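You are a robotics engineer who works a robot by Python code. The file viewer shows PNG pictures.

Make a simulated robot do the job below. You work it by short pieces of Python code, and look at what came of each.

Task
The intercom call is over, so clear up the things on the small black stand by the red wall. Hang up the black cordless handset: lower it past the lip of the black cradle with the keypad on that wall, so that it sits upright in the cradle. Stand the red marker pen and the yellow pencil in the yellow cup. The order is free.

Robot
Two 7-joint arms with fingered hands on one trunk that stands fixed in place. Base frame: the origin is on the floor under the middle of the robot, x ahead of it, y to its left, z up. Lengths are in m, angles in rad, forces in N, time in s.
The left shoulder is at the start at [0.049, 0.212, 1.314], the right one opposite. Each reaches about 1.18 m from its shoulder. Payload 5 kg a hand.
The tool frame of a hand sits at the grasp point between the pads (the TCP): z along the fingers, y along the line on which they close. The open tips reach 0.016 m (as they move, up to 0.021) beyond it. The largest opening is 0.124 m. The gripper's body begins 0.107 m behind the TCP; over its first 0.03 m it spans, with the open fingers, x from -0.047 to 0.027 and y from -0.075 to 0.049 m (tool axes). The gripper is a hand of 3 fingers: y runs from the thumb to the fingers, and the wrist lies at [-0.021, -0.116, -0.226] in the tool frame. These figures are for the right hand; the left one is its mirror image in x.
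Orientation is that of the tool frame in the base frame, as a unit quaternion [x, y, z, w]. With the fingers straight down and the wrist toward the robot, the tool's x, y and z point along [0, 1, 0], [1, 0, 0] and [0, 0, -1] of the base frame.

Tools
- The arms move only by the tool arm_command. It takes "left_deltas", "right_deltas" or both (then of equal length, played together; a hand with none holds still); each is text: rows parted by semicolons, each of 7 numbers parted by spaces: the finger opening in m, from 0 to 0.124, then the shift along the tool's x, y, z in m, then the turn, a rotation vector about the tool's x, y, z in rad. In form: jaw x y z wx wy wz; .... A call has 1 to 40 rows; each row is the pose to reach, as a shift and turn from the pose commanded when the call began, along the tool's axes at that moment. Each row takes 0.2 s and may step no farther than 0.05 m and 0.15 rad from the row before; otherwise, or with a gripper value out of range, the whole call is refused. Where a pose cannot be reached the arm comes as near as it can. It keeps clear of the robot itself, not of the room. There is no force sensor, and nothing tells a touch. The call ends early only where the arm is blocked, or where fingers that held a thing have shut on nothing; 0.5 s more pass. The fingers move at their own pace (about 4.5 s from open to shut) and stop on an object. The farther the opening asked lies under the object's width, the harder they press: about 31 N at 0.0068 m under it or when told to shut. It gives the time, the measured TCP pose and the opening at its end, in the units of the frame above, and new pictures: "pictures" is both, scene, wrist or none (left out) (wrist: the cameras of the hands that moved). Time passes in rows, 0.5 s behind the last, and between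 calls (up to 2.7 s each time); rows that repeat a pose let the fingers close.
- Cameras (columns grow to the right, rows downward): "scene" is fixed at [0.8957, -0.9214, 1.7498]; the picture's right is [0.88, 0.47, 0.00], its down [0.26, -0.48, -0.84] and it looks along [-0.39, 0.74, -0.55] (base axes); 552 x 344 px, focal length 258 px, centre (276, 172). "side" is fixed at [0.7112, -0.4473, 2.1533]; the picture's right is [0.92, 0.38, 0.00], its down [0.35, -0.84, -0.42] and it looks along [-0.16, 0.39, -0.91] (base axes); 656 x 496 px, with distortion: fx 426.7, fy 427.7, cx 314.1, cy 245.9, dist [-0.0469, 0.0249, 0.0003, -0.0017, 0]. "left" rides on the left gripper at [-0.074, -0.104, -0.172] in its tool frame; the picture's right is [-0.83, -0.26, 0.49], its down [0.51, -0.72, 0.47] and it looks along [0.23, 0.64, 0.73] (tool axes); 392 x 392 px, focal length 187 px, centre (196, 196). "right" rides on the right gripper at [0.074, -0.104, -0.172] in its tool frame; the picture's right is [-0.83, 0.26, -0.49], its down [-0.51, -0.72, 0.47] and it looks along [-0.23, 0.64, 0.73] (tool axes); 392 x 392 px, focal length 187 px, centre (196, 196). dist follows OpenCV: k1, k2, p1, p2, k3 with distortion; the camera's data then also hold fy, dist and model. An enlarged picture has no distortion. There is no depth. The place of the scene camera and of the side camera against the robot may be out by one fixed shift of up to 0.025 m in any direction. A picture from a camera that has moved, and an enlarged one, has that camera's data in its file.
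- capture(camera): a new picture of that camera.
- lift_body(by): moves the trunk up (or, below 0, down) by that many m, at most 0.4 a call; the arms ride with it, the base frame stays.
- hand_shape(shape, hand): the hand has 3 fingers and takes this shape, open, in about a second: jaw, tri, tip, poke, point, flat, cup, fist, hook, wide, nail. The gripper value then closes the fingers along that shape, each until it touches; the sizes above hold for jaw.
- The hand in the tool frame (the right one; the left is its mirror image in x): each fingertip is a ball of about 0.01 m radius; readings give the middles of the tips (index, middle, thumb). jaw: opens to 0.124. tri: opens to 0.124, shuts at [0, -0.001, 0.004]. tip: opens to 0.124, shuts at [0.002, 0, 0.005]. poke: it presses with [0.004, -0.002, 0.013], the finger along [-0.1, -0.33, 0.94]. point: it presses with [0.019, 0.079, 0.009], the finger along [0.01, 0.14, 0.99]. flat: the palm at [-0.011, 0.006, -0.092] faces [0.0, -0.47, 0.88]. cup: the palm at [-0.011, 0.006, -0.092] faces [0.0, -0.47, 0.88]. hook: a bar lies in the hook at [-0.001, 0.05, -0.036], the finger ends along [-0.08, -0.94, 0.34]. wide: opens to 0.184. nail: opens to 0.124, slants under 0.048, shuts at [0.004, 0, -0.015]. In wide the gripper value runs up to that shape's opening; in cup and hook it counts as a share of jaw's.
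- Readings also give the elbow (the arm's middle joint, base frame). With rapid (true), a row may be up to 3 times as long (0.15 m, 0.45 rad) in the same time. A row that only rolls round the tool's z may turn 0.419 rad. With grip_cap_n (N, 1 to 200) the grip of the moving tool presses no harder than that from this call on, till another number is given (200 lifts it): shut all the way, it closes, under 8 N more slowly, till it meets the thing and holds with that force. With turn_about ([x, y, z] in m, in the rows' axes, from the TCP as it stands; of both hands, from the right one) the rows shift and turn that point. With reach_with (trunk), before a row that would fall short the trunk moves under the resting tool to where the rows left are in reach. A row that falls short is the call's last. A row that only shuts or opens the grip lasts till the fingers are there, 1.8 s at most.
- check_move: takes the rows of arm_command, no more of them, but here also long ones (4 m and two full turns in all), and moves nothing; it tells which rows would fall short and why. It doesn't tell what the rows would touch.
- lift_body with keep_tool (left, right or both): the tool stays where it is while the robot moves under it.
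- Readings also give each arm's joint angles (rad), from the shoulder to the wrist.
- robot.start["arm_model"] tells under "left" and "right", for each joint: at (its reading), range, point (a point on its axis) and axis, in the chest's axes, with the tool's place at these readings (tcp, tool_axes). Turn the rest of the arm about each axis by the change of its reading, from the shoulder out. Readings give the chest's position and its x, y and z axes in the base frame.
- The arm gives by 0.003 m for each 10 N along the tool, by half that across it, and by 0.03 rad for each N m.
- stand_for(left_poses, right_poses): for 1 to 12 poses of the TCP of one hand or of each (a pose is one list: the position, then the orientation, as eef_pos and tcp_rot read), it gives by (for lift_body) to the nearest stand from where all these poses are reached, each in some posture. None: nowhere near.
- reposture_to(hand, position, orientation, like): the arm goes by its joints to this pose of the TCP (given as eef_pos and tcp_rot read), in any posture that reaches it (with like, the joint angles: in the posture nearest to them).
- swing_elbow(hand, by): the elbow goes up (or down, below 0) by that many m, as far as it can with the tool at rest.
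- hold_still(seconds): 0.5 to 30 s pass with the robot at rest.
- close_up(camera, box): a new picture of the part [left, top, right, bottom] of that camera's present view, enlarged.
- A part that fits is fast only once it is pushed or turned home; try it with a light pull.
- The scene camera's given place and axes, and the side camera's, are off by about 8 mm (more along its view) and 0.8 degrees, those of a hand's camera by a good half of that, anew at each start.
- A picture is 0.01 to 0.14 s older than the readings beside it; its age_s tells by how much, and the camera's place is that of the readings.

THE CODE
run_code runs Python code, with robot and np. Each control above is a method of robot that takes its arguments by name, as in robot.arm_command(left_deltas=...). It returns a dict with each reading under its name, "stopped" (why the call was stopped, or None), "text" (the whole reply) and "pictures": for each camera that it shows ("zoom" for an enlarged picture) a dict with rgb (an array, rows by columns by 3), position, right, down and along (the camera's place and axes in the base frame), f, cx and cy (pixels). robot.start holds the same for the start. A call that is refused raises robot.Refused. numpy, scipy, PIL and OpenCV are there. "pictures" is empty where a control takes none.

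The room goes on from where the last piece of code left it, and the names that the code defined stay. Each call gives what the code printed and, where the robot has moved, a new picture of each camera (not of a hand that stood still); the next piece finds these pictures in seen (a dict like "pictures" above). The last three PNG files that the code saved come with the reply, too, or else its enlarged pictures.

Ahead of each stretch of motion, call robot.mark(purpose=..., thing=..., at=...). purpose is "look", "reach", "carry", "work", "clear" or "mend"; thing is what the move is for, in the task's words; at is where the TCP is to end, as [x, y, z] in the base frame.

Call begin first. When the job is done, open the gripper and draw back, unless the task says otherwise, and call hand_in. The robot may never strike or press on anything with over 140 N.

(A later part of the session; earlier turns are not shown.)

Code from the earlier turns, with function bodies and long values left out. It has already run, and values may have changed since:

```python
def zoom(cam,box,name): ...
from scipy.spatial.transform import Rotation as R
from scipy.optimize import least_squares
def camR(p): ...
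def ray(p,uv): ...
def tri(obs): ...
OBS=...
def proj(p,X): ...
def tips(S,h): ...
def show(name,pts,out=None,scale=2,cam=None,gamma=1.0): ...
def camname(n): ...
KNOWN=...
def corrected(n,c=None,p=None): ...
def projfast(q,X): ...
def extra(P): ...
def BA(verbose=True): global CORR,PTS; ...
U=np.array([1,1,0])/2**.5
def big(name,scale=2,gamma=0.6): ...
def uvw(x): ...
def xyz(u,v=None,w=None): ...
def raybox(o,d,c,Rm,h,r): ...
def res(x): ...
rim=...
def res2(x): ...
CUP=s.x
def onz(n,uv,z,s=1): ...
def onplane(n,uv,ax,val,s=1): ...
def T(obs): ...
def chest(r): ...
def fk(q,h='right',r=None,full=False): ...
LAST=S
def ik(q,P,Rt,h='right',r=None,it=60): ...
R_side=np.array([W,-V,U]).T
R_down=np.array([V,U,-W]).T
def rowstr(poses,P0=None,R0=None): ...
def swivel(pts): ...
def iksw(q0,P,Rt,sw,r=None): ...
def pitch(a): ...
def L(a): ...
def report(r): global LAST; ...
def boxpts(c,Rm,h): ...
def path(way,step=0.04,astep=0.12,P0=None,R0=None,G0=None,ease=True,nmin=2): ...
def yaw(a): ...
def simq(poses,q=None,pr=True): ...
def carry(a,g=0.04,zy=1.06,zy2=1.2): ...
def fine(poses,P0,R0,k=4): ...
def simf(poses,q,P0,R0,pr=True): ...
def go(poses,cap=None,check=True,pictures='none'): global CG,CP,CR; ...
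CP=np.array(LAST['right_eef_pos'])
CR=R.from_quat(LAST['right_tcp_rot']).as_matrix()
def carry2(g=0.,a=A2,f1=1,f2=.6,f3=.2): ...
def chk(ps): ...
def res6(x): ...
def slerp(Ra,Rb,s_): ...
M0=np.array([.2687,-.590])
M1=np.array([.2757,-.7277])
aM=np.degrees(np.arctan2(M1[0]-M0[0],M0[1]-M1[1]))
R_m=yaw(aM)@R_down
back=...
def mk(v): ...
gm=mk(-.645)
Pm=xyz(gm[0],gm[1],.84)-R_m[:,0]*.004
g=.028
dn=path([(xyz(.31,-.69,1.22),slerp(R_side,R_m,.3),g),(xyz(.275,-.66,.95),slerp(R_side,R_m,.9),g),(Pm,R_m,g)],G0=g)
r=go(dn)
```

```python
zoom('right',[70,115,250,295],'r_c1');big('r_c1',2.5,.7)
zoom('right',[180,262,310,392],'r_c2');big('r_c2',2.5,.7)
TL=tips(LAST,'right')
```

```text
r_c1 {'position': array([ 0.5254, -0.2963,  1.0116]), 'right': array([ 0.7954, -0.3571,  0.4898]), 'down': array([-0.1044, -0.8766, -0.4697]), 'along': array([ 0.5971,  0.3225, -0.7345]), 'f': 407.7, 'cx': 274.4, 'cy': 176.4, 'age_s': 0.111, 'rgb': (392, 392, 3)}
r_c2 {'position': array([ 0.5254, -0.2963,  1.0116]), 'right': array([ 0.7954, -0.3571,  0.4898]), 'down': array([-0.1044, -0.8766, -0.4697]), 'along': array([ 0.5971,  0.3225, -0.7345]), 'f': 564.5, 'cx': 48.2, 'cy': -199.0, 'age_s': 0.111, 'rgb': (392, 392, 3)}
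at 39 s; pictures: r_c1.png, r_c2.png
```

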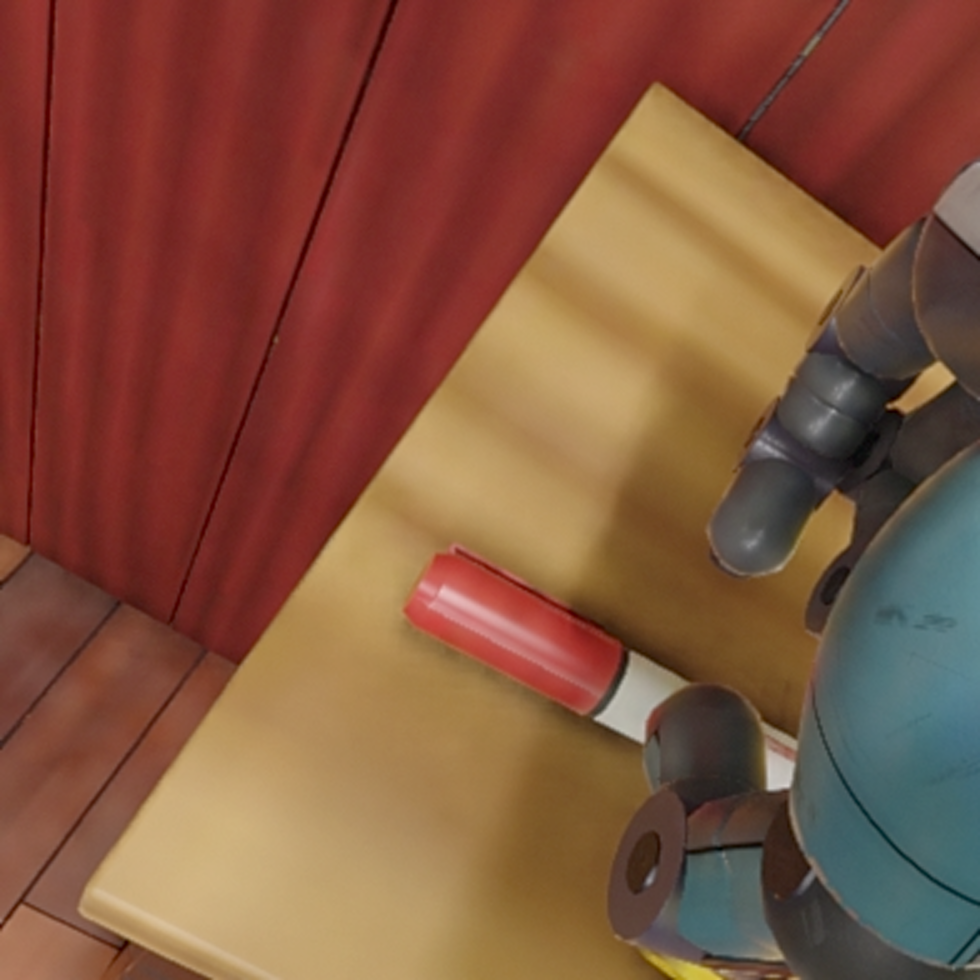

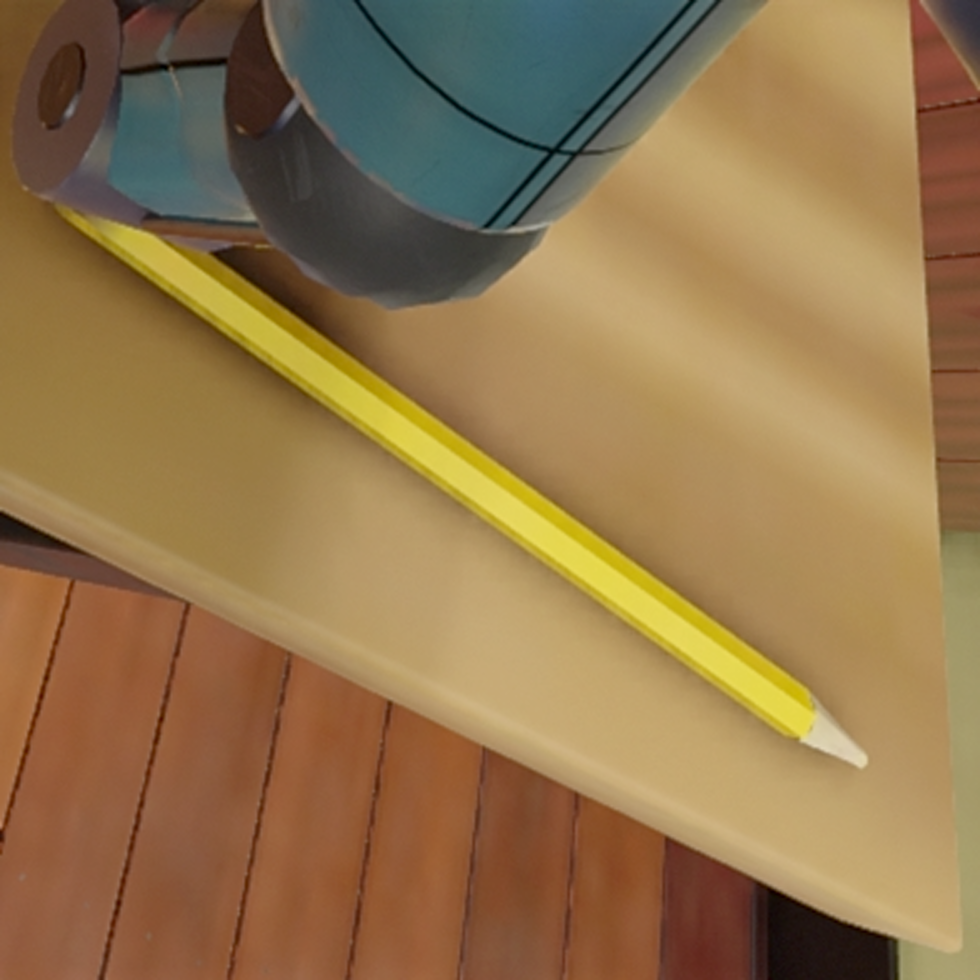

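```python
def sc(uv,s): return (uv[0]/s,uv[1]/s)
OBS['A']+=[('r_c1',sc((84,884),2.5)),('l_mk',sc((770,770),2.5)),('s_mk',sc((267,356),1.5))]
OBS['B']+=[('r_c1',sc((656,81),2.5)),('r_pre',sc((396,799),2.5)),('s_hs',sc((723,37),1.5))]
OBS['D']+=[('r_c2',sc((962,945),2.5)),('s_pen',sc((418,744),1.5))]
OBS['ptip']+=[('r_c2',sc((865,763),2.5)),('s_pen',sc((441,632),1.5)),('l_mk',sc((932,365),2.5))]
OBS['pend']+=[('l_mk',sc((675,593),2.5)),('s_pen',sc((302,100),1.5))]
OBS['mcap']+=[('r_c1',sc((421,584),2.5)),('l_mk',sc((374,703),2.5)),('s_hs',sc((183,317),1.5)),('r_pre',sc((842,781),2.5))]
OBS['lipL']+=[('r_ov',sc((861,757),2.5))]
KNOWN+=[('l_mk',sc((345,412),2.5),TL[0]),('r_mk',sc((482,292),2.5),TL[0])]
BA(False)
for k in ('A','B','C','D','ptip','pend','mcap','mend','cuprim'): print(k,uvw(PTS[k]))
ZT=np.mean([PTS[k][2] for k in 'ABCD']);print(ZT)
for uv in [(318,451),(274,538),(395,490),(338,570),(296,494)]: print(uv,uvw(onz('r_mk',uv,ZT+.0087,2.5)))
for uv in [(415,592),(472,632),(444,615)]: print(uv,onplane('l_mk',uv,1,-.640,2.5))
print('tips',[uvw(t) for t in TL])
for nm,uv,v in [('idx front',(396,405),-.642),('idx nail',(350,469),-.642),('idx nail tip',(377,452),-.642),('idx knuckle',(238,459),-.633),('th front',(551,385),-.646),('th nail',(563,429),-.646),('th knuckle',(750,361),-.636)]: print(nm,onplane('l_mk',uv,1,v,2.5))
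print('TCP',uvw(LAST['right_eef_pos']),uvw(CP))
```

```text
cost 40.40236764532128
[[ 0.0015  0.0037 -0.0021 -0.0005  0.0028 -0.0021]
 [-0.0004 -0.0036  0.015   0.005   0.0109 -0.0032]
 [-0.0014 -0.0037 -0.0011 -0.0075  0.0024 -0.0046]
 [-0.0046 -0.0038 -0.0064 -0.0054 -0.0011  0.0007]] [-0.0046  0.0142 -0.0054]
A [ 0.5385 -0.2684  0.7982] [0.0007 0.0005 0.0007]
B [ 0.7487 -0.0594  0.7986] [0.0009 0.0006 0.0008]
C [ 0.9598 -0.2704  0.7984] [0.0012 0.001  0.001 ]
D [ 0.7505 -0.4804  0.7982] [0.001  0.0007 0.0008]
ptip [ 0.7429 -0.4484  0.8034] [0.001  0.0006 0.0009]
pend [ 0.6369 -0.3128  0.8026] [0.0009 0.0006 0.0008]
mcap [ 0.6078 -0.2292  0.8083] [0.0009 0.0006 0.001 ]
mend [ 0.7081 -0.3204  0.8114] [0.0015 0.0012 0.0018]
k11 [ 0.6778 -0.0131  1.4606] [0.0009 0.001  0.0009]
k13 [ 0.7104 -0.0455  1.4604] [0.0009 0.0009 0.0009]
k41 [ 0.6777 -0.0131  1.3856] [0.0009 0.0009 0.0011]
k43 [ 0.7104 -0.0455  1.3854] [0.0009 0.0009 0.0011]
lipR [ 0.6249 -0.0266  1.3689] [0.0009 0.0012 0.001 ]
lipL [0.5783 0.0192 1.3689] [0.0007 0.0008 0.001 ]
backR [0.6605 0.0066 1.3684] [0.0012 0.0015 0.0017]
backL [0.613  0.0543 1.3688] [0.0009 0.0014 0.0011]
botR [ 0.6264 -0.028   1.3205] [0.0011 0.0014 0.0018]
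htop [ 0.7125 -0.1917  1.0074] [0.0021 0.0024 0.0051]
cuprim [ 0.7904 -0.2954  0.8891] [0.0013 0.0013 0.003 ]
A [ 0.191  -0.5705  0.7982]
B [ 0.4874 -0.5714  0.7986]
C [ 0.4874 -0.8699  0.7984]
D [ 0.191  -0.8704  0.7982]
ptip [ 0.2082 -0.8424  0.8034]
pend [ 0.2292 -0.6716  0.8026]
mcap [ 0.2678 -0.5918  0.8083]
mend [ 0.2741 -0.7272  0.8114]
cuprim [ 0.35   -0.7678  0.8891]
0.798339312388464
(318, 451) [ 0.2799 -0.6418  0.807 ]
(274, 538) [ 0.2609 -0.6405  0.807 ]
(395, 490) [ 0.2814 -0.6586  0.807 ]
(338, 570) [ 0.2619 -0.6537  0.807 ]
(296, 494) [ 0.2702 -0.6411  0.807 ]
(415, 592) [ 0.2744 -0.64    0.8163]
(472, 632) [ 0.2614 -0.64    0.8067]
(444, 615) [ 0.2677 -0.64    0.8109]
tips [array([ 0.2941, -0.642 ,  0.8543]), array([ 0.2666, -0.6616,  0.8972]), array([ 0.2446, -0.6465,  0.8567])]
idx front [ 0.2838 -0.642   0.8544]
idx nail [ 0.2918 -0.642   0.843 ]
idx nail tip [ 0.2866 -0.642   0.8456]
idx knuckle [ 0.3135 -0.633   0.8501]
th front [ 0.2549 -0.646   0.8529]
th nail [ 0.2513 -0.646   0.8442]
th knuckle [ 0.2186 -0.636   0.854 ]
TCP [ 0.2701 -0.6479  0.8406] [ 0.2717 -0.649   0.84  ]
at 39 s; pictures: none, as the robot has not moved
```

```python
Pg=xyz(.2718,-.649,.7962)
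r=go(path([(Pg,R_m,.028)],step=.015))
zoom('left',[275,40,355,120],'l_1');big('l_1',2,.7)
r=go([(Pg,R_m,0.)]*2,cap=8)
zoom('left',[275,40,355,120],'l_2');big('l_2',2,.7)
zoom('right',[140,170,280,310],'r_2');big('r_2',2,.7)
```

```text
t 40.2 stopped None uvw [ 0.2708 -0.6466  0.7984] err [-0.001   0.0024  0.0022] rot err [0.0037 0.0016 0.0044] gap 0.028
 q [1.26, 1.086, -1.379, 1.785, 1.311, -0.628, -0.183] elbow [0.2539, -0.618, 1.1692] chest [0.0288, 0.0004, 1.3225] tips [[0.0045, 0.0243, -0.0137], [-0.0134, -0.0043, -0.0566], [0.0028, -0.0254, -0.0161]]
l_1 {'position': array([0.1698, 0.028 , 0.9601]), 'right': array([-0.0794, -0.9627, -0.2588]), 'down': array([-0.6328,  0.2493, -0.7331]), 'along': array([ 0.7702,  0.1056, -0.629 ]), 'f': 917.4, 'cx': -387.1, 'cy': 764.4, 'age_s': 0.097, 'rgb': (392, 392, 3)}
t 42.1 stopped None uvw [ 0.2704 -0.6467  0.7982] err [-0.0014  0.0023  0.002 ] rot err [0.0037 0.0016 0.0044] gap 0.0101
 q [1.26, 1.087, -1.377, 1.785, 1.311, -0.628, -0.183] elbow [0.2539, -0.618, 1.1692] chest [0.0288, 0.0004, 1.3224] tips [[0.0064, 0.0122, -0.0147], [-0.0132, -0.0039, -0.0685], [0.002, -0.0186, -0.0165]]
l_2 {'position': array([0.1697, 0.028 , 0.96  ]), 'right': array([-0.0796, -0.9627, -0.2588]), 'down': array([-0.633 ,  0.2493, -0.7329]), 'along': array([ 0.77  ,  0.1055, -0.6292]), 'f': 917.4, 'cx': -387.1, 'cy': 764.4, 'age_s': 0.104, 'rgb': (392, 392, 3)}
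r_2 {'position': array([ 0.5265, -0.2943,  0.9685]), 'right': array([ 0.7941, -0.3594,  0.4901]), 'down': array([-0.106 , -0.876 , -0.4705]), 'along': array([ 0.5984,  0.3217, -0.7337]), 'f': 524.2, 'cx': 156.8, 'cy': 72.8, 'age_s': 0.117, 'rgb': (392, 392, 3)}
at 42 s; pictures: scene, right, side, l_1.png, l_2.png, r_2.png
```

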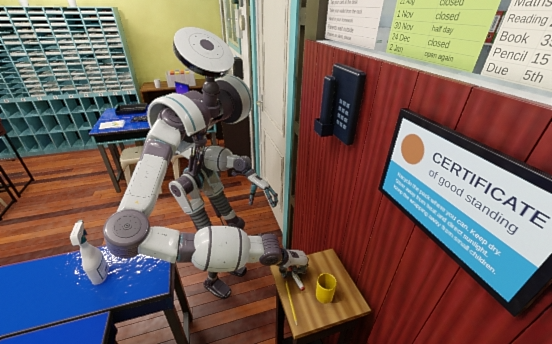

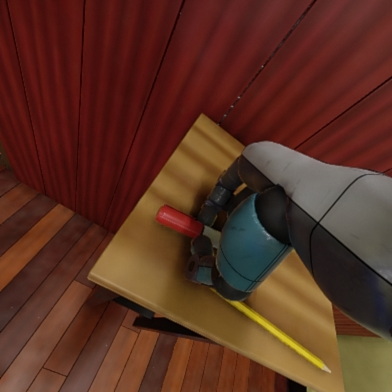

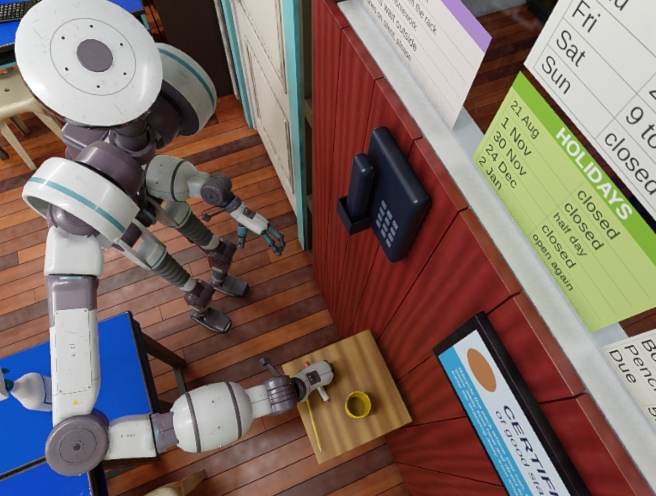

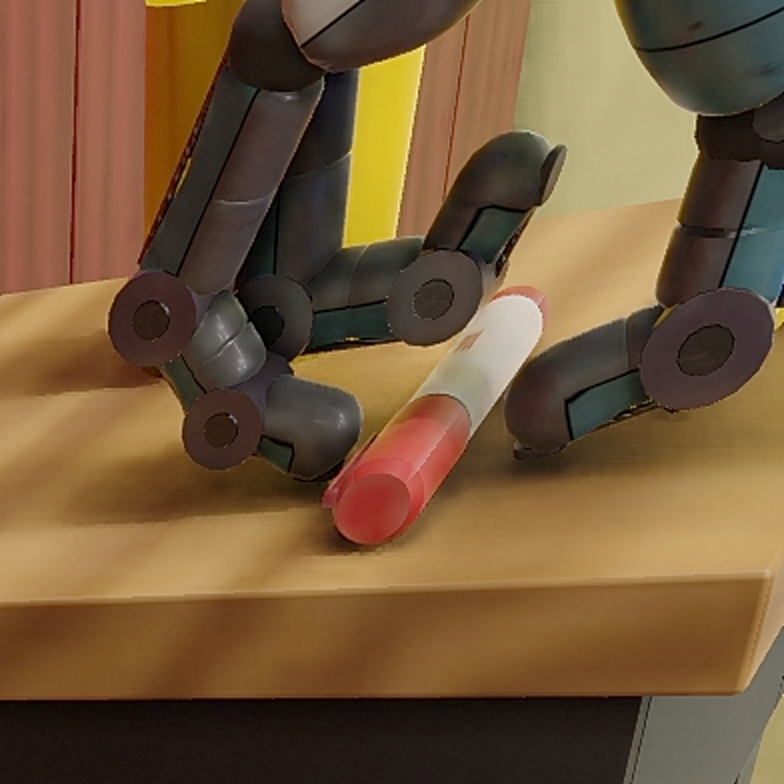

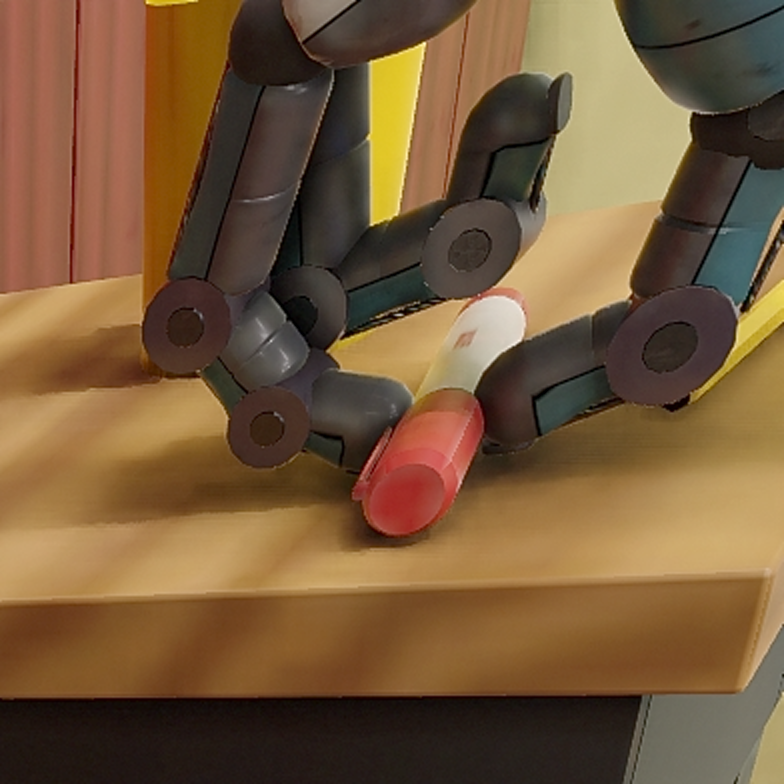

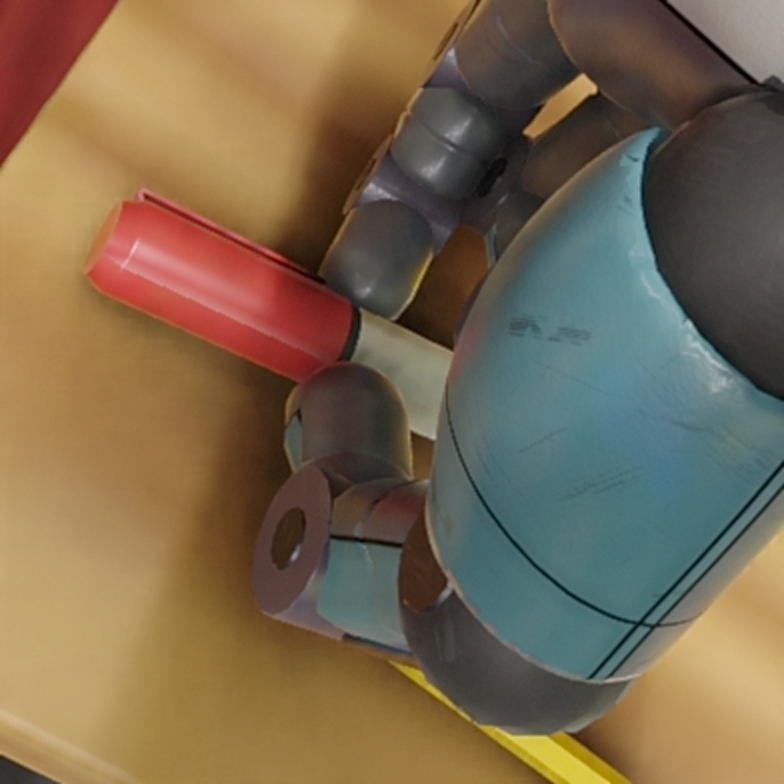

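```python
robot.mark(purpose='carry',thing='red marker pen',at=L(xyz(.36,-.768,.925)))
r=go([(Pg+[0,0,d],R_m,0.) for d in (.005,.013,.021,.029)])
zoom('left',[275,25,365,115],'l_3');big('l_3',2.5,.7)
zoom('right',[140,170,280,310],'r_3');big('r_3',2,.7)
zoom('side',[275,335,360,420],'s_3');big('s_3',1.5,.8)
```

```text
t 43.3 stopped None uvw [ 0.2699 -0.6483  0.8251] err [-0.0019  0.0007 -0.0001] rot err [0.0037 0.0016 0.0063] gap 0.0101
 q [1.283, 1.108, -1.356, 1.82, 1.323, -0.667, -0.171] elbow [0.2497, -0.6251, 1.1786] chest [0.0286, 0.0004, 1.3224] tips [[0.0064, 0.0122, -0.0147], [-0.0135, -0.0028, -0.0708], [0.002, -0.0186, -0.0165]]
l_3 {'position': array([0.1696, 0.0281, 0.96  ]), 'right': array([-0.0795, -0.9627, -0.2587]), 'down': array([-0.6328,  0.2492, -0.7331]), 'along': array([ 0.7702,  0.1054, -0.629 ]), 'f': 815.4, 'cx': -344.1, 'cy': 744.8, 'age_s': 0.109, 'rgb': (392, 392, 3)}
r_3 {'position': array([ 0.5254, -0.2955,  0.9977]), 'right': array([ 0.7927, -0.3595,  0.4924]), 'down': array([-0.1039, -0.8755, -0.472 ]), 'along': array([ 0.6007,  0.323 , -0.7314]), 'f': 524.2, 'cx': 156.8, 'cy': 72.8, 'age_s': 0.122, 'rgb': (392, 392, 3)}
s_3 {'position': array([ 0.7112, -0.4473,  2.1533]), 'right': array([0.9242, 0.3819, 0.    ]), 'down': array([ 0.3463, -0.838 , -0.4217]), 'along': array([-0.1611,  0.3898, -0.9067]), 'f': 2489.8, 'cx': 307.2, 'cy': -519.9, 'age_s': 0.115, 'rgb': (502, 656, 3)}
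at 43 s; pictures: scene, right, side, l_3.png, r_3.png, s_3.png
```

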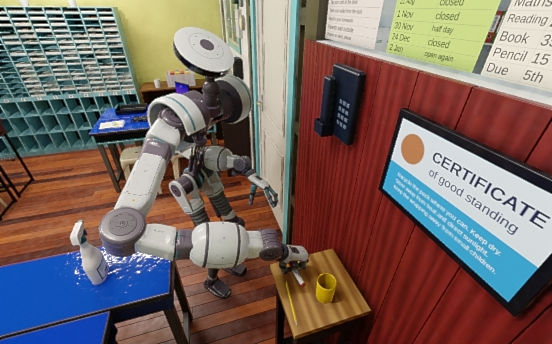

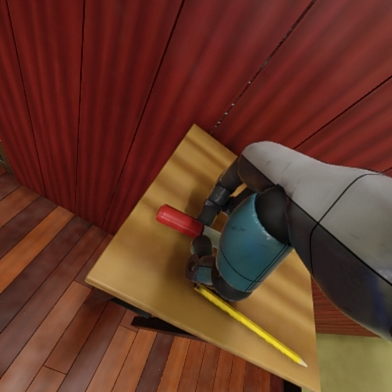

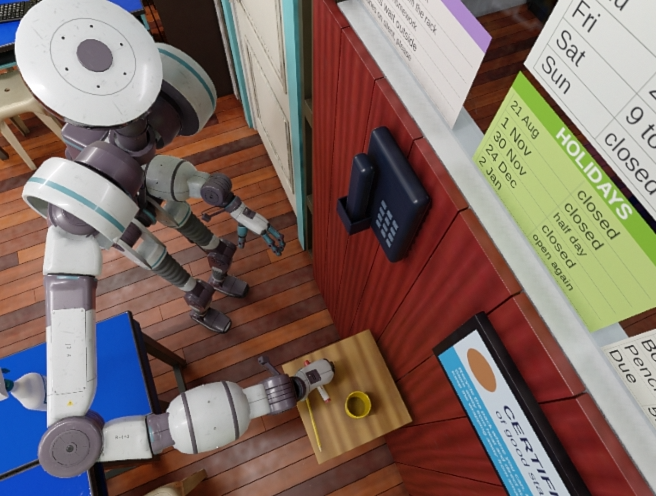

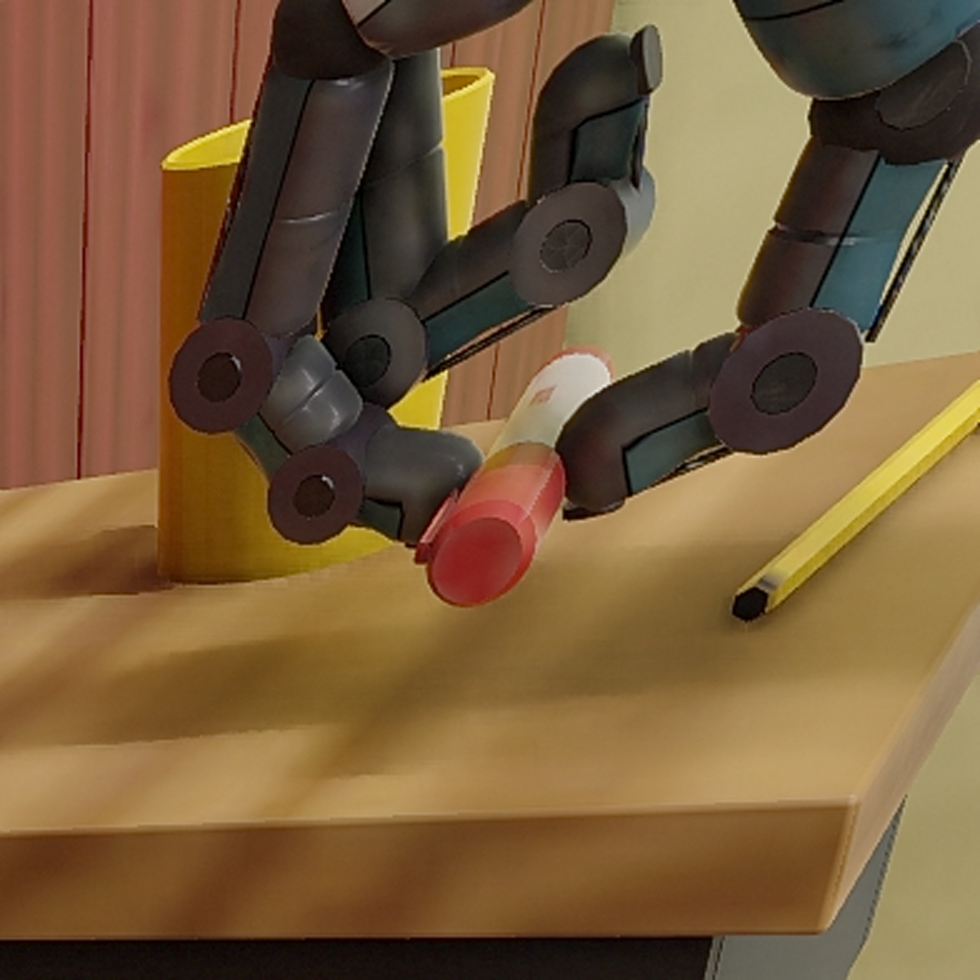

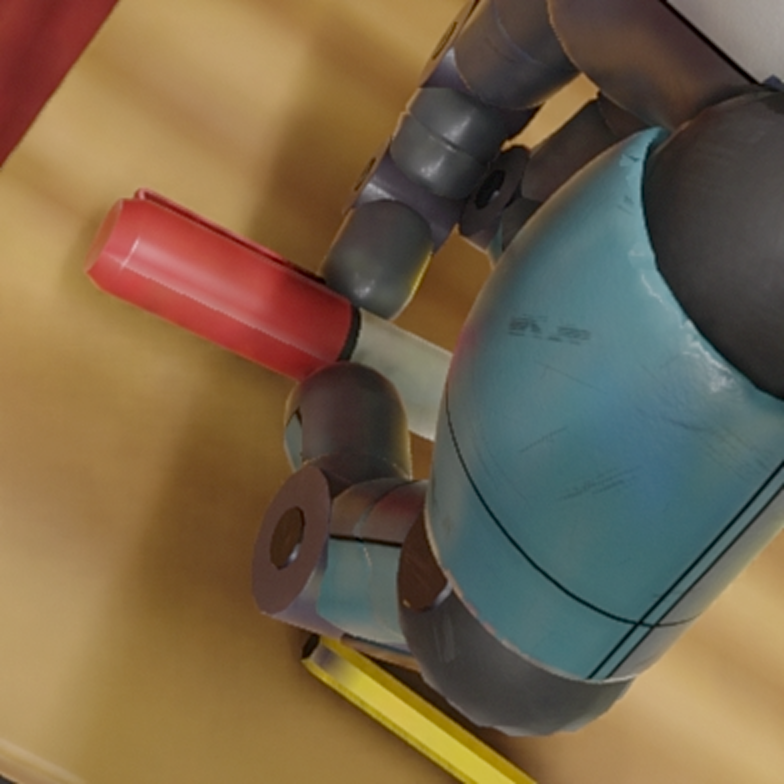

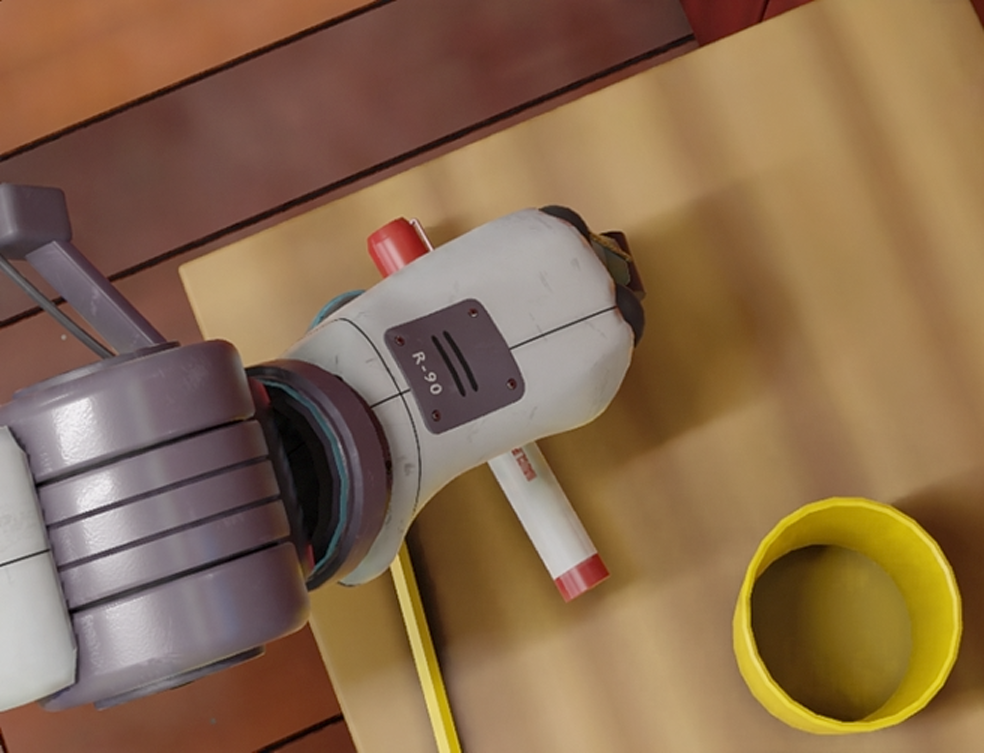

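```python
def intool(Xuvw):
    P=np.array(LAST['right_eef_pos']);Rm=R.from_quat(LAST['right_tcp_rot']).as_matrix();return Rm.T@(xyz(Xuvw)-P)
capE=T([('l_3',sc((475,560),2.5)),('r_3',sc((103,240),2)),('s_3',sc((386,230),1.5))])
botE=T([('l_3',sc((578,380),2.5)),('s_3',sc((588,588),1.5))])
print(capE,botE,np.linalg.norm(capE[0]-botE[0]));tcap=intool(capE[0]);tbot=intool(botE[0]);print(tcap,tbot)
rr=[ray(corrected(n),np.array(uv)/s) for n,s,l in rim for uv in l]
s=least_squares(res2,CUP,diff_step=1e-4);CUP=s.x;print('cup',CUP)
CC=xyz(CUP[:3])
YC=28
R_c=yaw(YC)@pitch(12)@R_side
ax=R_c@(tcap-tbot);ax/=np.linalg.norm(ax);print('axis',uvw(ax))
fw=yaw(YC)@U
def at_bottom(zb): return CC+0.003*fw+ax*(zb-CC[2])/ax[2]-R_c@tbot
def viab(b,s_): 
    Rm=slerp(CR,R_c,s_);return (xyz(b)-Rm@tbot,Rm,0.)
way=[viab((.283,-.73,.88),.25),viab((.32,-.75,.925),.75),(at_bottom(.912),R_c,0.)]
ps=path(way,step=.025,astep=.11)
for p in ps: print(uvw(p[0]),'bot',uvw(p[0]+p[1]@tbot))
ins=path([(at_bottom(.842),R_c,0.)],P0=ps[-1][0],R0=R_c,step=.015);print(uvw(ins[-1][0]))
print(len(ps),chk(ps+ins))
simf(ps+ins,np.array(LAST['right_joint angles']),CP,CR)
```

```text
(array([ 0.2609, -0.5934,  0.837 ]), [0.0006, 0.0004, 0.0008]) (array([ 0.2782, -0.7265,  0.8359]), [0.0001, 0.0001]) 0.13421885971543052
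[ 0.0554 -0.0059 -0.0116] [-0.0784  0.0039 -0.0111]
cup [ 0.3496 -0.7677  0.8895  0.0345]
axis [0.1457 0.1596 0.9764]
[ 0.2735 -0.649   0.8315] bot [ 0.2796 -0.7276  0.8407]
[ 0.2769 -0.6493  0.8439] bot [ 0.2797 -0.7284  0.8492]
[ 0.2823 -0.6501  0.8619] bot [ 0.2803 -0.7294  0.861 ]
[ 0.2878 -0.6512  0.8786] bot [ 0.2814 -0.7299  0.8714]
[ 0.2936 -0.6526  0.8936] bot [ 0.283 -0.73   0.88 ]
[ 0.2997 -0.6551  0.9083] bot [ 0.2853 -0.7305  0.8882]
[ 0.306  -0.6596  0.9237] bot [ 0.2882 -0.7322  0.8971]
[ 0.3124 -0.6656  0.939 ] bot [ 0.2918 -0.7348  0.9061]
[ 0.3191 -0.6728  0.9533] bot [ 0.2961 -0.7379  0.9143]
[ 0.3259 -0.6809  0.966 ] bot [ 0.3011 -0.7413  0.921 ]
[ 0.3329 -0.6895  0.9761] bot [ 0.3067 -0.7447  0.9255]
[ 0.34   -0.6982  0.9829] bot [ 0.313  -0.7477  0.9271]
[ 0.3471 -0.7066  0.9856] bot [ 0.32  -0.75   0.925]
[ 0.3545 -0.7154  0.9859] bot [ 0.3277 -0.7523  0.921 ]
[ 0.3621 -0.7252  0.9862] bot [ 0.3363 -0.7553  0.9175]
[ 0.3699 -0.7356  0.9864] bot [ 0.3456 -0.7588  0.9145]
[ 0.3752 -0.7428  0.9864] bot [ 0.3522 -0.7613  0.9128]
[ 0.3779 -0.7465  0.9864] bot [ 0.3556 -0.7626  0.912 ]
[ 0.3674 -0.7579  0.9164]
18 every row is in reach
1 [ 0.273 -0.649  0.832] [ 1.28  1.11 -1.35  1.82  1.35 -0.66 -0.16] [ 0.25  -0.625  1.18 ]
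2 [ 0.277 -0.649  0.844] [ 1.28  1.12 -1.33  1.81  1.41 -0.64 -0.16] [ 0.246 -0.628  1.183]
3 [ 0.282 -0.65   0.862] [ 1.27  1.14 -1.31  1.81  1.5  -0.61 -0.14] [ 0.241 -0.631  1.186]
4 [ 0.288 -0.651  0.879] [ 1.26  1.15 -1.28  1.81  1.59 -0.58 -0.13] [ 0.236 -0.634  1.188]
5 [ 0.294 -0.653  0.894] [ 1.25  1.16 -1.26  1.8   1.67 -0.55 -0.11] [ 0.231 -0.636  1.189]
6 [ 0.3   -0.655  0.908] [ 1.24  1.17 -1.23  1.79  1.75 -0.52 -0.1 ] [ 0.227 -0.638  1.189]
7 [ 0.306 -0.66   0.924] [ 1.22  1.17 -1.2   1.78  1.83 -0.49 -0.09] [ 0.223 -0.639  1.189]
8 [ 0.312 -0.666  0.939] [ 1.2   1.17 -1.17  1.77  1.91 -0.46 -0.07] [ 0.22  -0.64   1.187]
9 [ 0.319 -0.673  0.953] [ 1.18  1.17 -1.14  1.76  1.99 -0.44 -0.06] [ 0.218 -0.64   1.185]
10 [ 0.326 -0.681  0.966] [ 1.16  1.17 -1.11  1.74  2.07 -0.4  -0.05] [ 0.216 -0.64   1.18 ]
11 [ 0.333 -0.689  0.976] [ 1.13  1.16 -1.08  1.73  2.14 -0.37 -0.04] [ 0.215 -0.638  1.174]
12 [ 0.34  -0.698  0.983] [ 1.09  1.15 -1.04  1.71  2.21 -0.34 -0.03] [ 0.214 -0.636  1.166]
13 [ 0.347 -0.707  0.986] [ 1.05  1.13 -1.    1.7   2.28 -0.3  -0.03] [ 0.213 -0.632  1.154]
14 [ 0.354 -0.715  0.986] [ 1.    1.11 -0.95  1.68  2.35 -0.27 -0.03] [ 0.212 -0.626  1.139]
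15 [ 0.362 -0.725  0.986] [ 0.95  1.08 -0.9   1.66  2.4  -0.24 -0.02] [ 0.212 -0.619  1.124]
16 [ 0.37  -0.736  0.986] [ 0.91  1.04 -0.85  1.64  2.45 -0.2  -0.01] [ 0.212 -0.611  1.108]
17 [ 0.375 -0.743  0.986] [ 0.89  1.02 -0.82  1.63  2.48 -0.18  0.  ] [ 0.213 -0.605  1.097]
18 [ 0.378 -0.746  0.986] [ 0.88  1.01 -0.81  1.62  2.49 -0.17  0.01] [ 0.213 -0.602  1.091]
19 [ 0.377 -0.747  0.982] [ 0.87  1.   -0.8   1.61  2.49 -0.18 -0.  ] [ 0.212 -0.6    1.087]
20 [ 0.376 -0.749  0.972] [ 0.85  0.98 -0.77  1.6   2.49 -0.19 -0.02] [ 0.21  -0.596  1.079]
21 [ 0.374 -0.751  0.958] [ 0.82  0.96 -0.74  1.57  2.5  -0.21 -0.05] [ 0.207 -0.59   1.068]
22 [ 0.372 -0.753  0.944] [ 0.79  0.94 -0.71  1.55  2.5  -0.24 -0.08] [ 0.205 -0.583  1.056]
23 [ 0.369 -0.756  0.93 ] [ 0.76  0.91 -0.68  1.52  2.5  -0.26 -0.12] [ 0.202 -0.576  1.045]
24 [ 0.368 -0.757  0.921] [ 0.75  0.9  -0.66  1.5   2.5  -0.28 -0.14] [ 0.201 -0.572  1.039]
25 [ 0.367 -0.758  0.916] [ 0.74  0.89 -0.65  1.49  2.5  -0.28 -0.15] [ 0.201 -0.569  1.035]
at 43 s; pictures: scene, side
```

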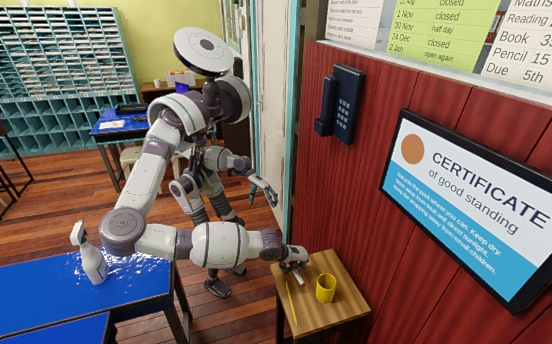

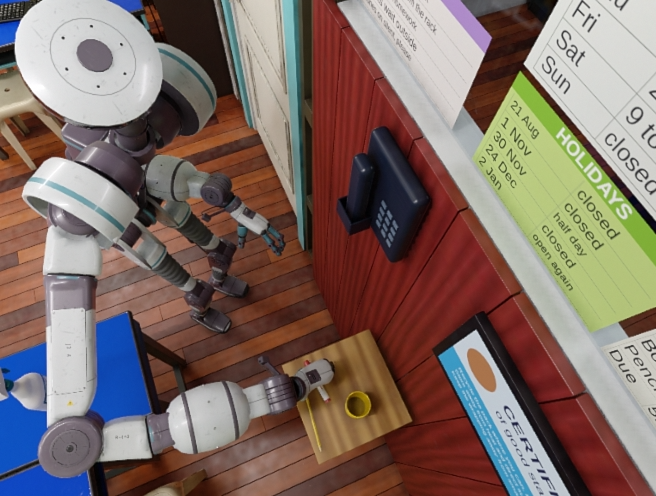

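```python
r=go(ps)
def ends(): 
    P=np.array(LAST['right_eef_pos']);Rm=R.from_quat(LAST['right_tcp_rot']).as_matrix();return [P+Rm@tcap,P+Rm@tbot]
def look(tag):
    zoom('side',[310,355,395,440],'s_'+tag);show('s_'+tag,ends()+[CC],cam=corrected('s_'+tag),scale=1.5,gamma=.8)
    zoom('scene',[290,240,365,315],'c_'+tag);show('c_'+tag,ends()+[CC],cam=corrected('c_'+tag),scale=2,gamma=.8)
    zoom('left',[265,0,355,90],'l_'+tag);show('l_'+tag,ends()+[CC],cam=corrected('l_'+tag),scale=2,gamma=.7)
look('4')
```

```text
t 47.3 stopped None uvw [ 0.378  -0.7459  0.9859] err [ 0.0002  0.0006 -0.0005] rot err [-0.0022  0.0037  0.003 ] gap 0.0099
 q [0.871, 1.005, -0.794, 1.627, 2.431, -0.171, 0.061] elbow [0.2137, -0.6026, 1.0883] chest [0.029, 0.0003, 1.322] tips [[0.0064, 0.0122, -0.0147], [-0.0135, -0.0028, -0.0708], [0.0041, -0.018, -0.0157]]
s_4 {'position': array([ 0.7112, -0.4473,  2.1533]), 'right': array([0.9242, 0.3819, 0.    ]), 'down': array([ 0.3463, -0.838 , -0.4217]), 'along': array([-0.1611,  0.3898, -0.9067]), 'f': 2472.5, 'cx': 102.3, 'cy': -632.3, 'age_s': 0.098, 'rgb': (502, 656, 3)}
c_4 {'position': array([ 0.8957, -0.9214,  1.7498]), 'right': array([0.8827, 0.4699, 0.    ]), 'down': array([ 0.258 , -0.4847, -0.8358]), 'along': array([-0.3927,  0.7378, -0.5491]), 'f': 1183.5, 'cx': 39.8, 'cy': -311.9, 'age_s': 0.101, 'rgb': (344, 552, 3)}
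l_4 {'position': array([0.1698, 0.028 , 0.9601]), 'right': array([-0.0795, -0.9627, -0.2588]), 'down': array([-0.6328,  0.2493, -0.733 ]), 'along': array([ 0.7701,  0.1055, -0.6291]), 'f': 815.4, 'cx': -300.5, 'cy': 853.7, 'age_s': 0.124, 'rgb': (392, 392, 3)}
at 47 s; pictures: scene, right, side, s_4.png, c_4.png, l_4.png
```

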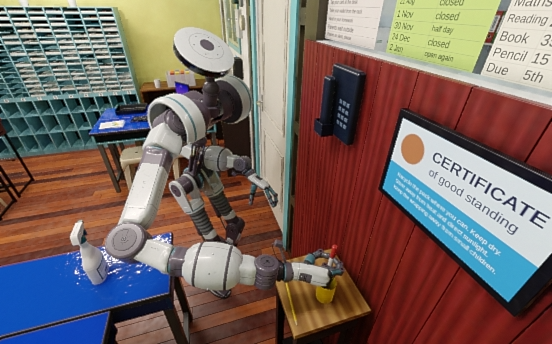

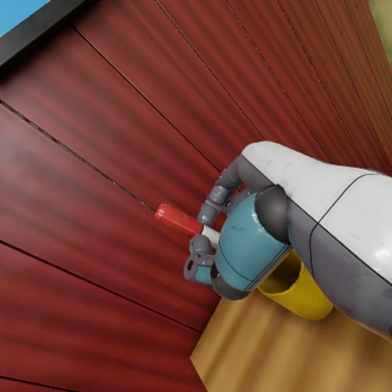

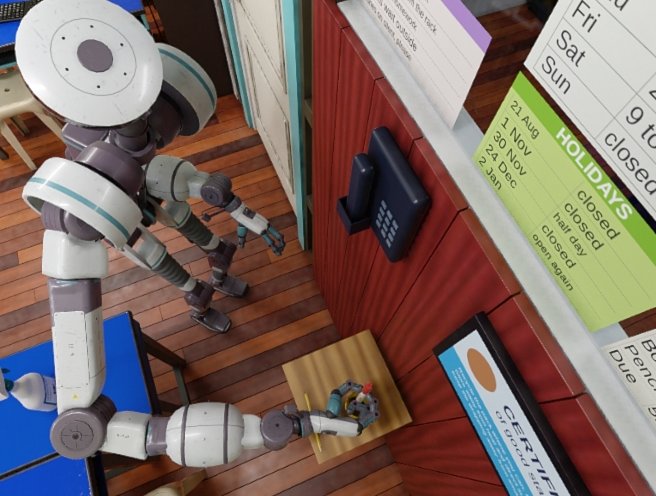

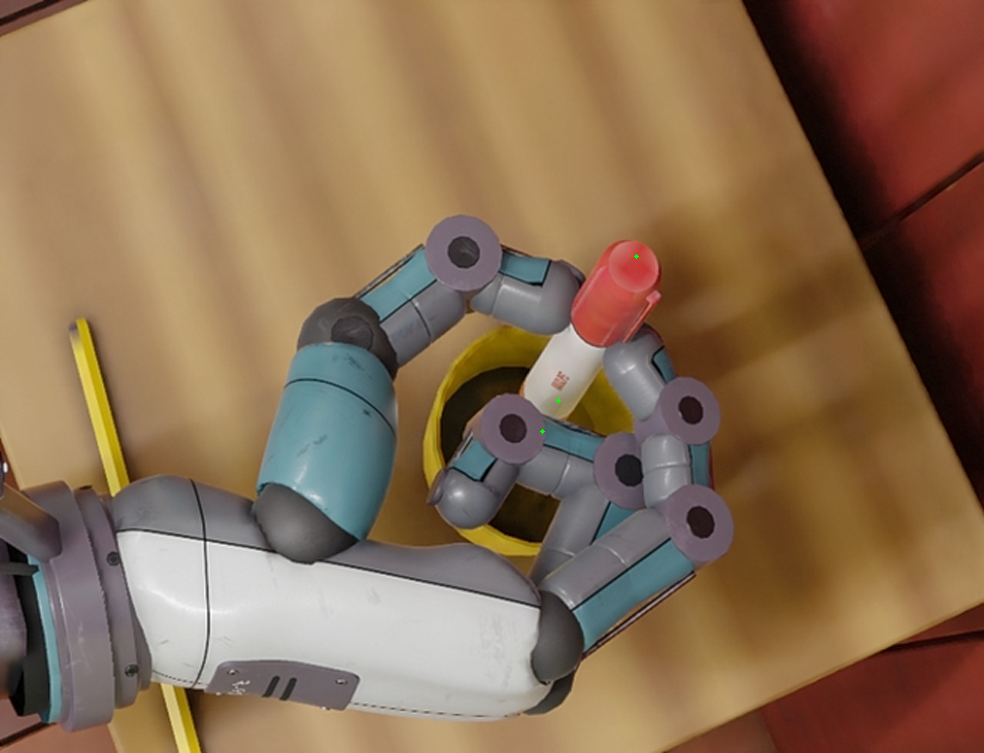

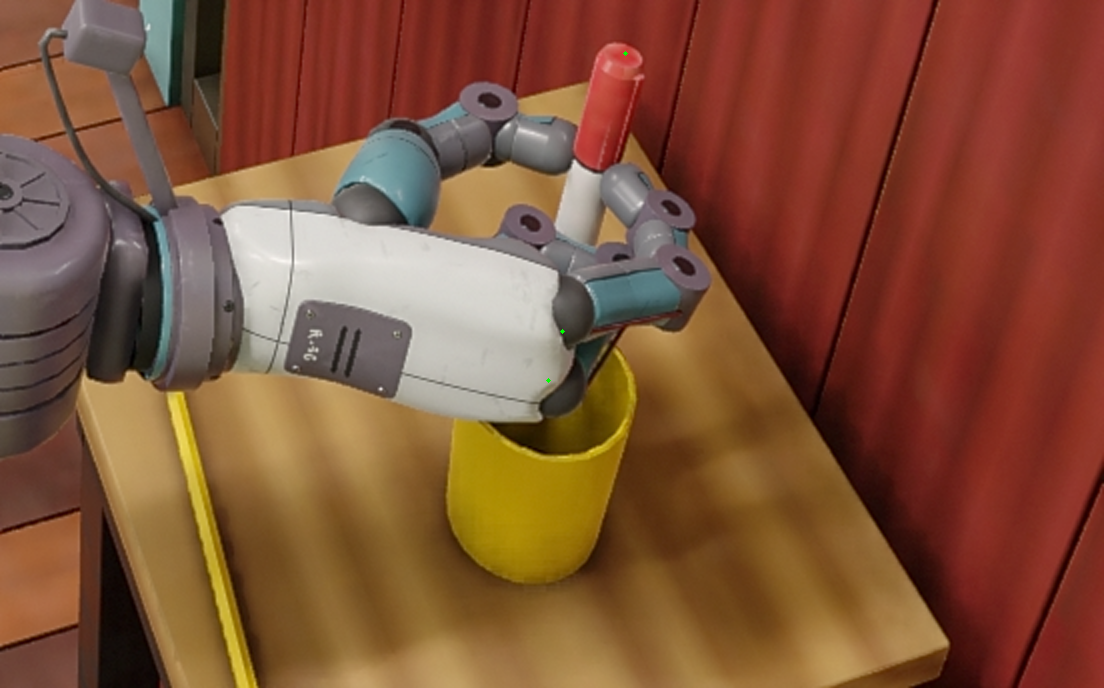

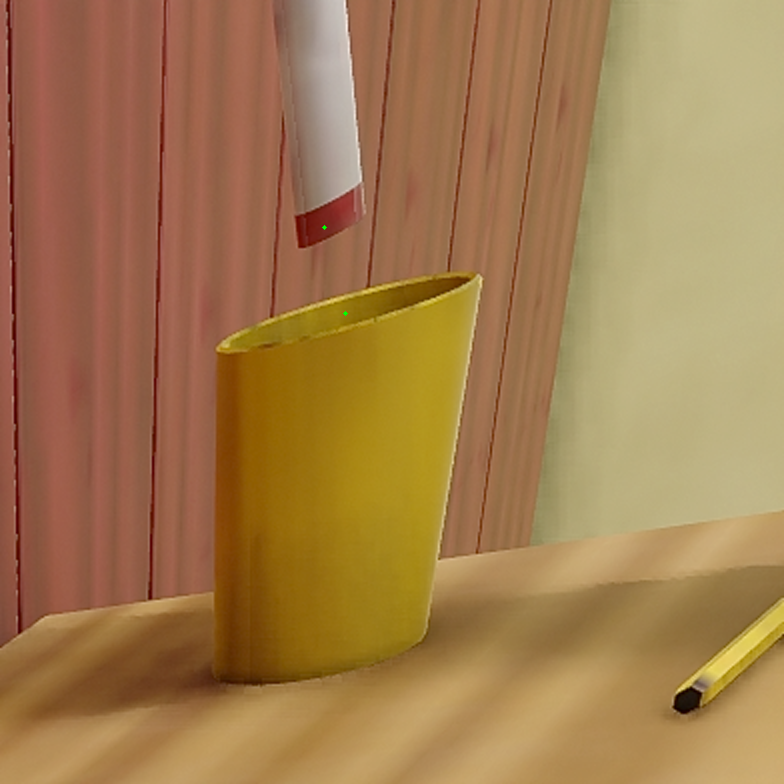

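```python
r=go(path([(at_bottom(.842),R_c,0.)],step=.018))
zoom('left',[265,0,355,90],'l_5');big('l_5',2,.7)
robot.mark(purpose='clear',thing='red marker pen',at=L(CP+[0,0,.05]))
r=go([(CP,CR,.034)])
zoom('left',[265,0,355,90],'l_6');big('l_6',2,.7)
zoom('side',[310,355,395,440],'s_6');big('s_6',1.5,.8)
```

```text
t 48.9 stopped None uvw [ 0.3659 -0.758   0.9167] err [-0.0015 -0.0001  0.0003] rot err [0.0059 0.0009 0.0015] gap 0.0099
 q [0.726, 0.876, -0.618, 1.492, 2.419, -0.298, -0.077] elbow [0.1993, -0.5668, 1.0283] chest [0.0289, 0.0004, 1.322] tips [[0.0064, 0.0122, -0.0147], [-0.0135, -0.0028, -0.0708], [0.0041, -0.018, -0.0157]]
l_5 {'position': array([0.1697, 0.028 , 0.96  ]), 'right': array([-0.0796, -0.9627, -0.2588]), 'down': array([-0.6329,  0.2493, -0.733 ]), 'along': array([ 0.7701,  0.1055, -0.6291]), 'f': 815.4, 'cx': -300.5, 'cy': 853.7, 'age_s': 0.097, 'rgb': (392, 392, 3)}
t 50.4 stopped None uvw [ 0.3664 -0.7581  0.9168] err [-0.0011 -0.0002  0.0004] rot err [0.0034 0.0028 0.0025] gap 0.0331
 q [0.726, 0.878, -0.62, 1.494, 2.417, -0.297, -0.075] elbow [0.1971, -0.5674, 1.0294] chest [0.029, 0.0004, 1.322] tips [[0.0039, 0.0274, -0.0147], [-0.013, -0.004, -0.0563], [0.0016, -0.0277, -0.016]]
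l_6 {'position': array([0.1697, 0.028 , 0.96  ]), 'right': array([-0.0795, -0.9627, -0.2587]), 'down': array([-0.6329,  0.2493, -0.733 ]), 'along': array([ 0.7701,  0.1055, -0.6292]), 'f': 815.4, 'cx': -300.5, 'cy': 853.7, 'age_s': 0.12, 'rgb': (392, 392, 3)}
s_6 {'position': array([ 0.7112, -0.4473,  2.1533]), 'right': array([0.9242, 0.3819, 0.    ]), 'down': array([ 0.3463, -0.838 , -0.4217]), 'along': array([-0.1611,  0.3898, -0.9067]), 'f': 2472.5, 'cx': 102.3, 'cy': -632.3, 'age_s': 0.093, 'rgb': (502, 656, 3)}
at 50 s; pictures: scene, right, side, l_5.png, l_6.png, s_6.png
```

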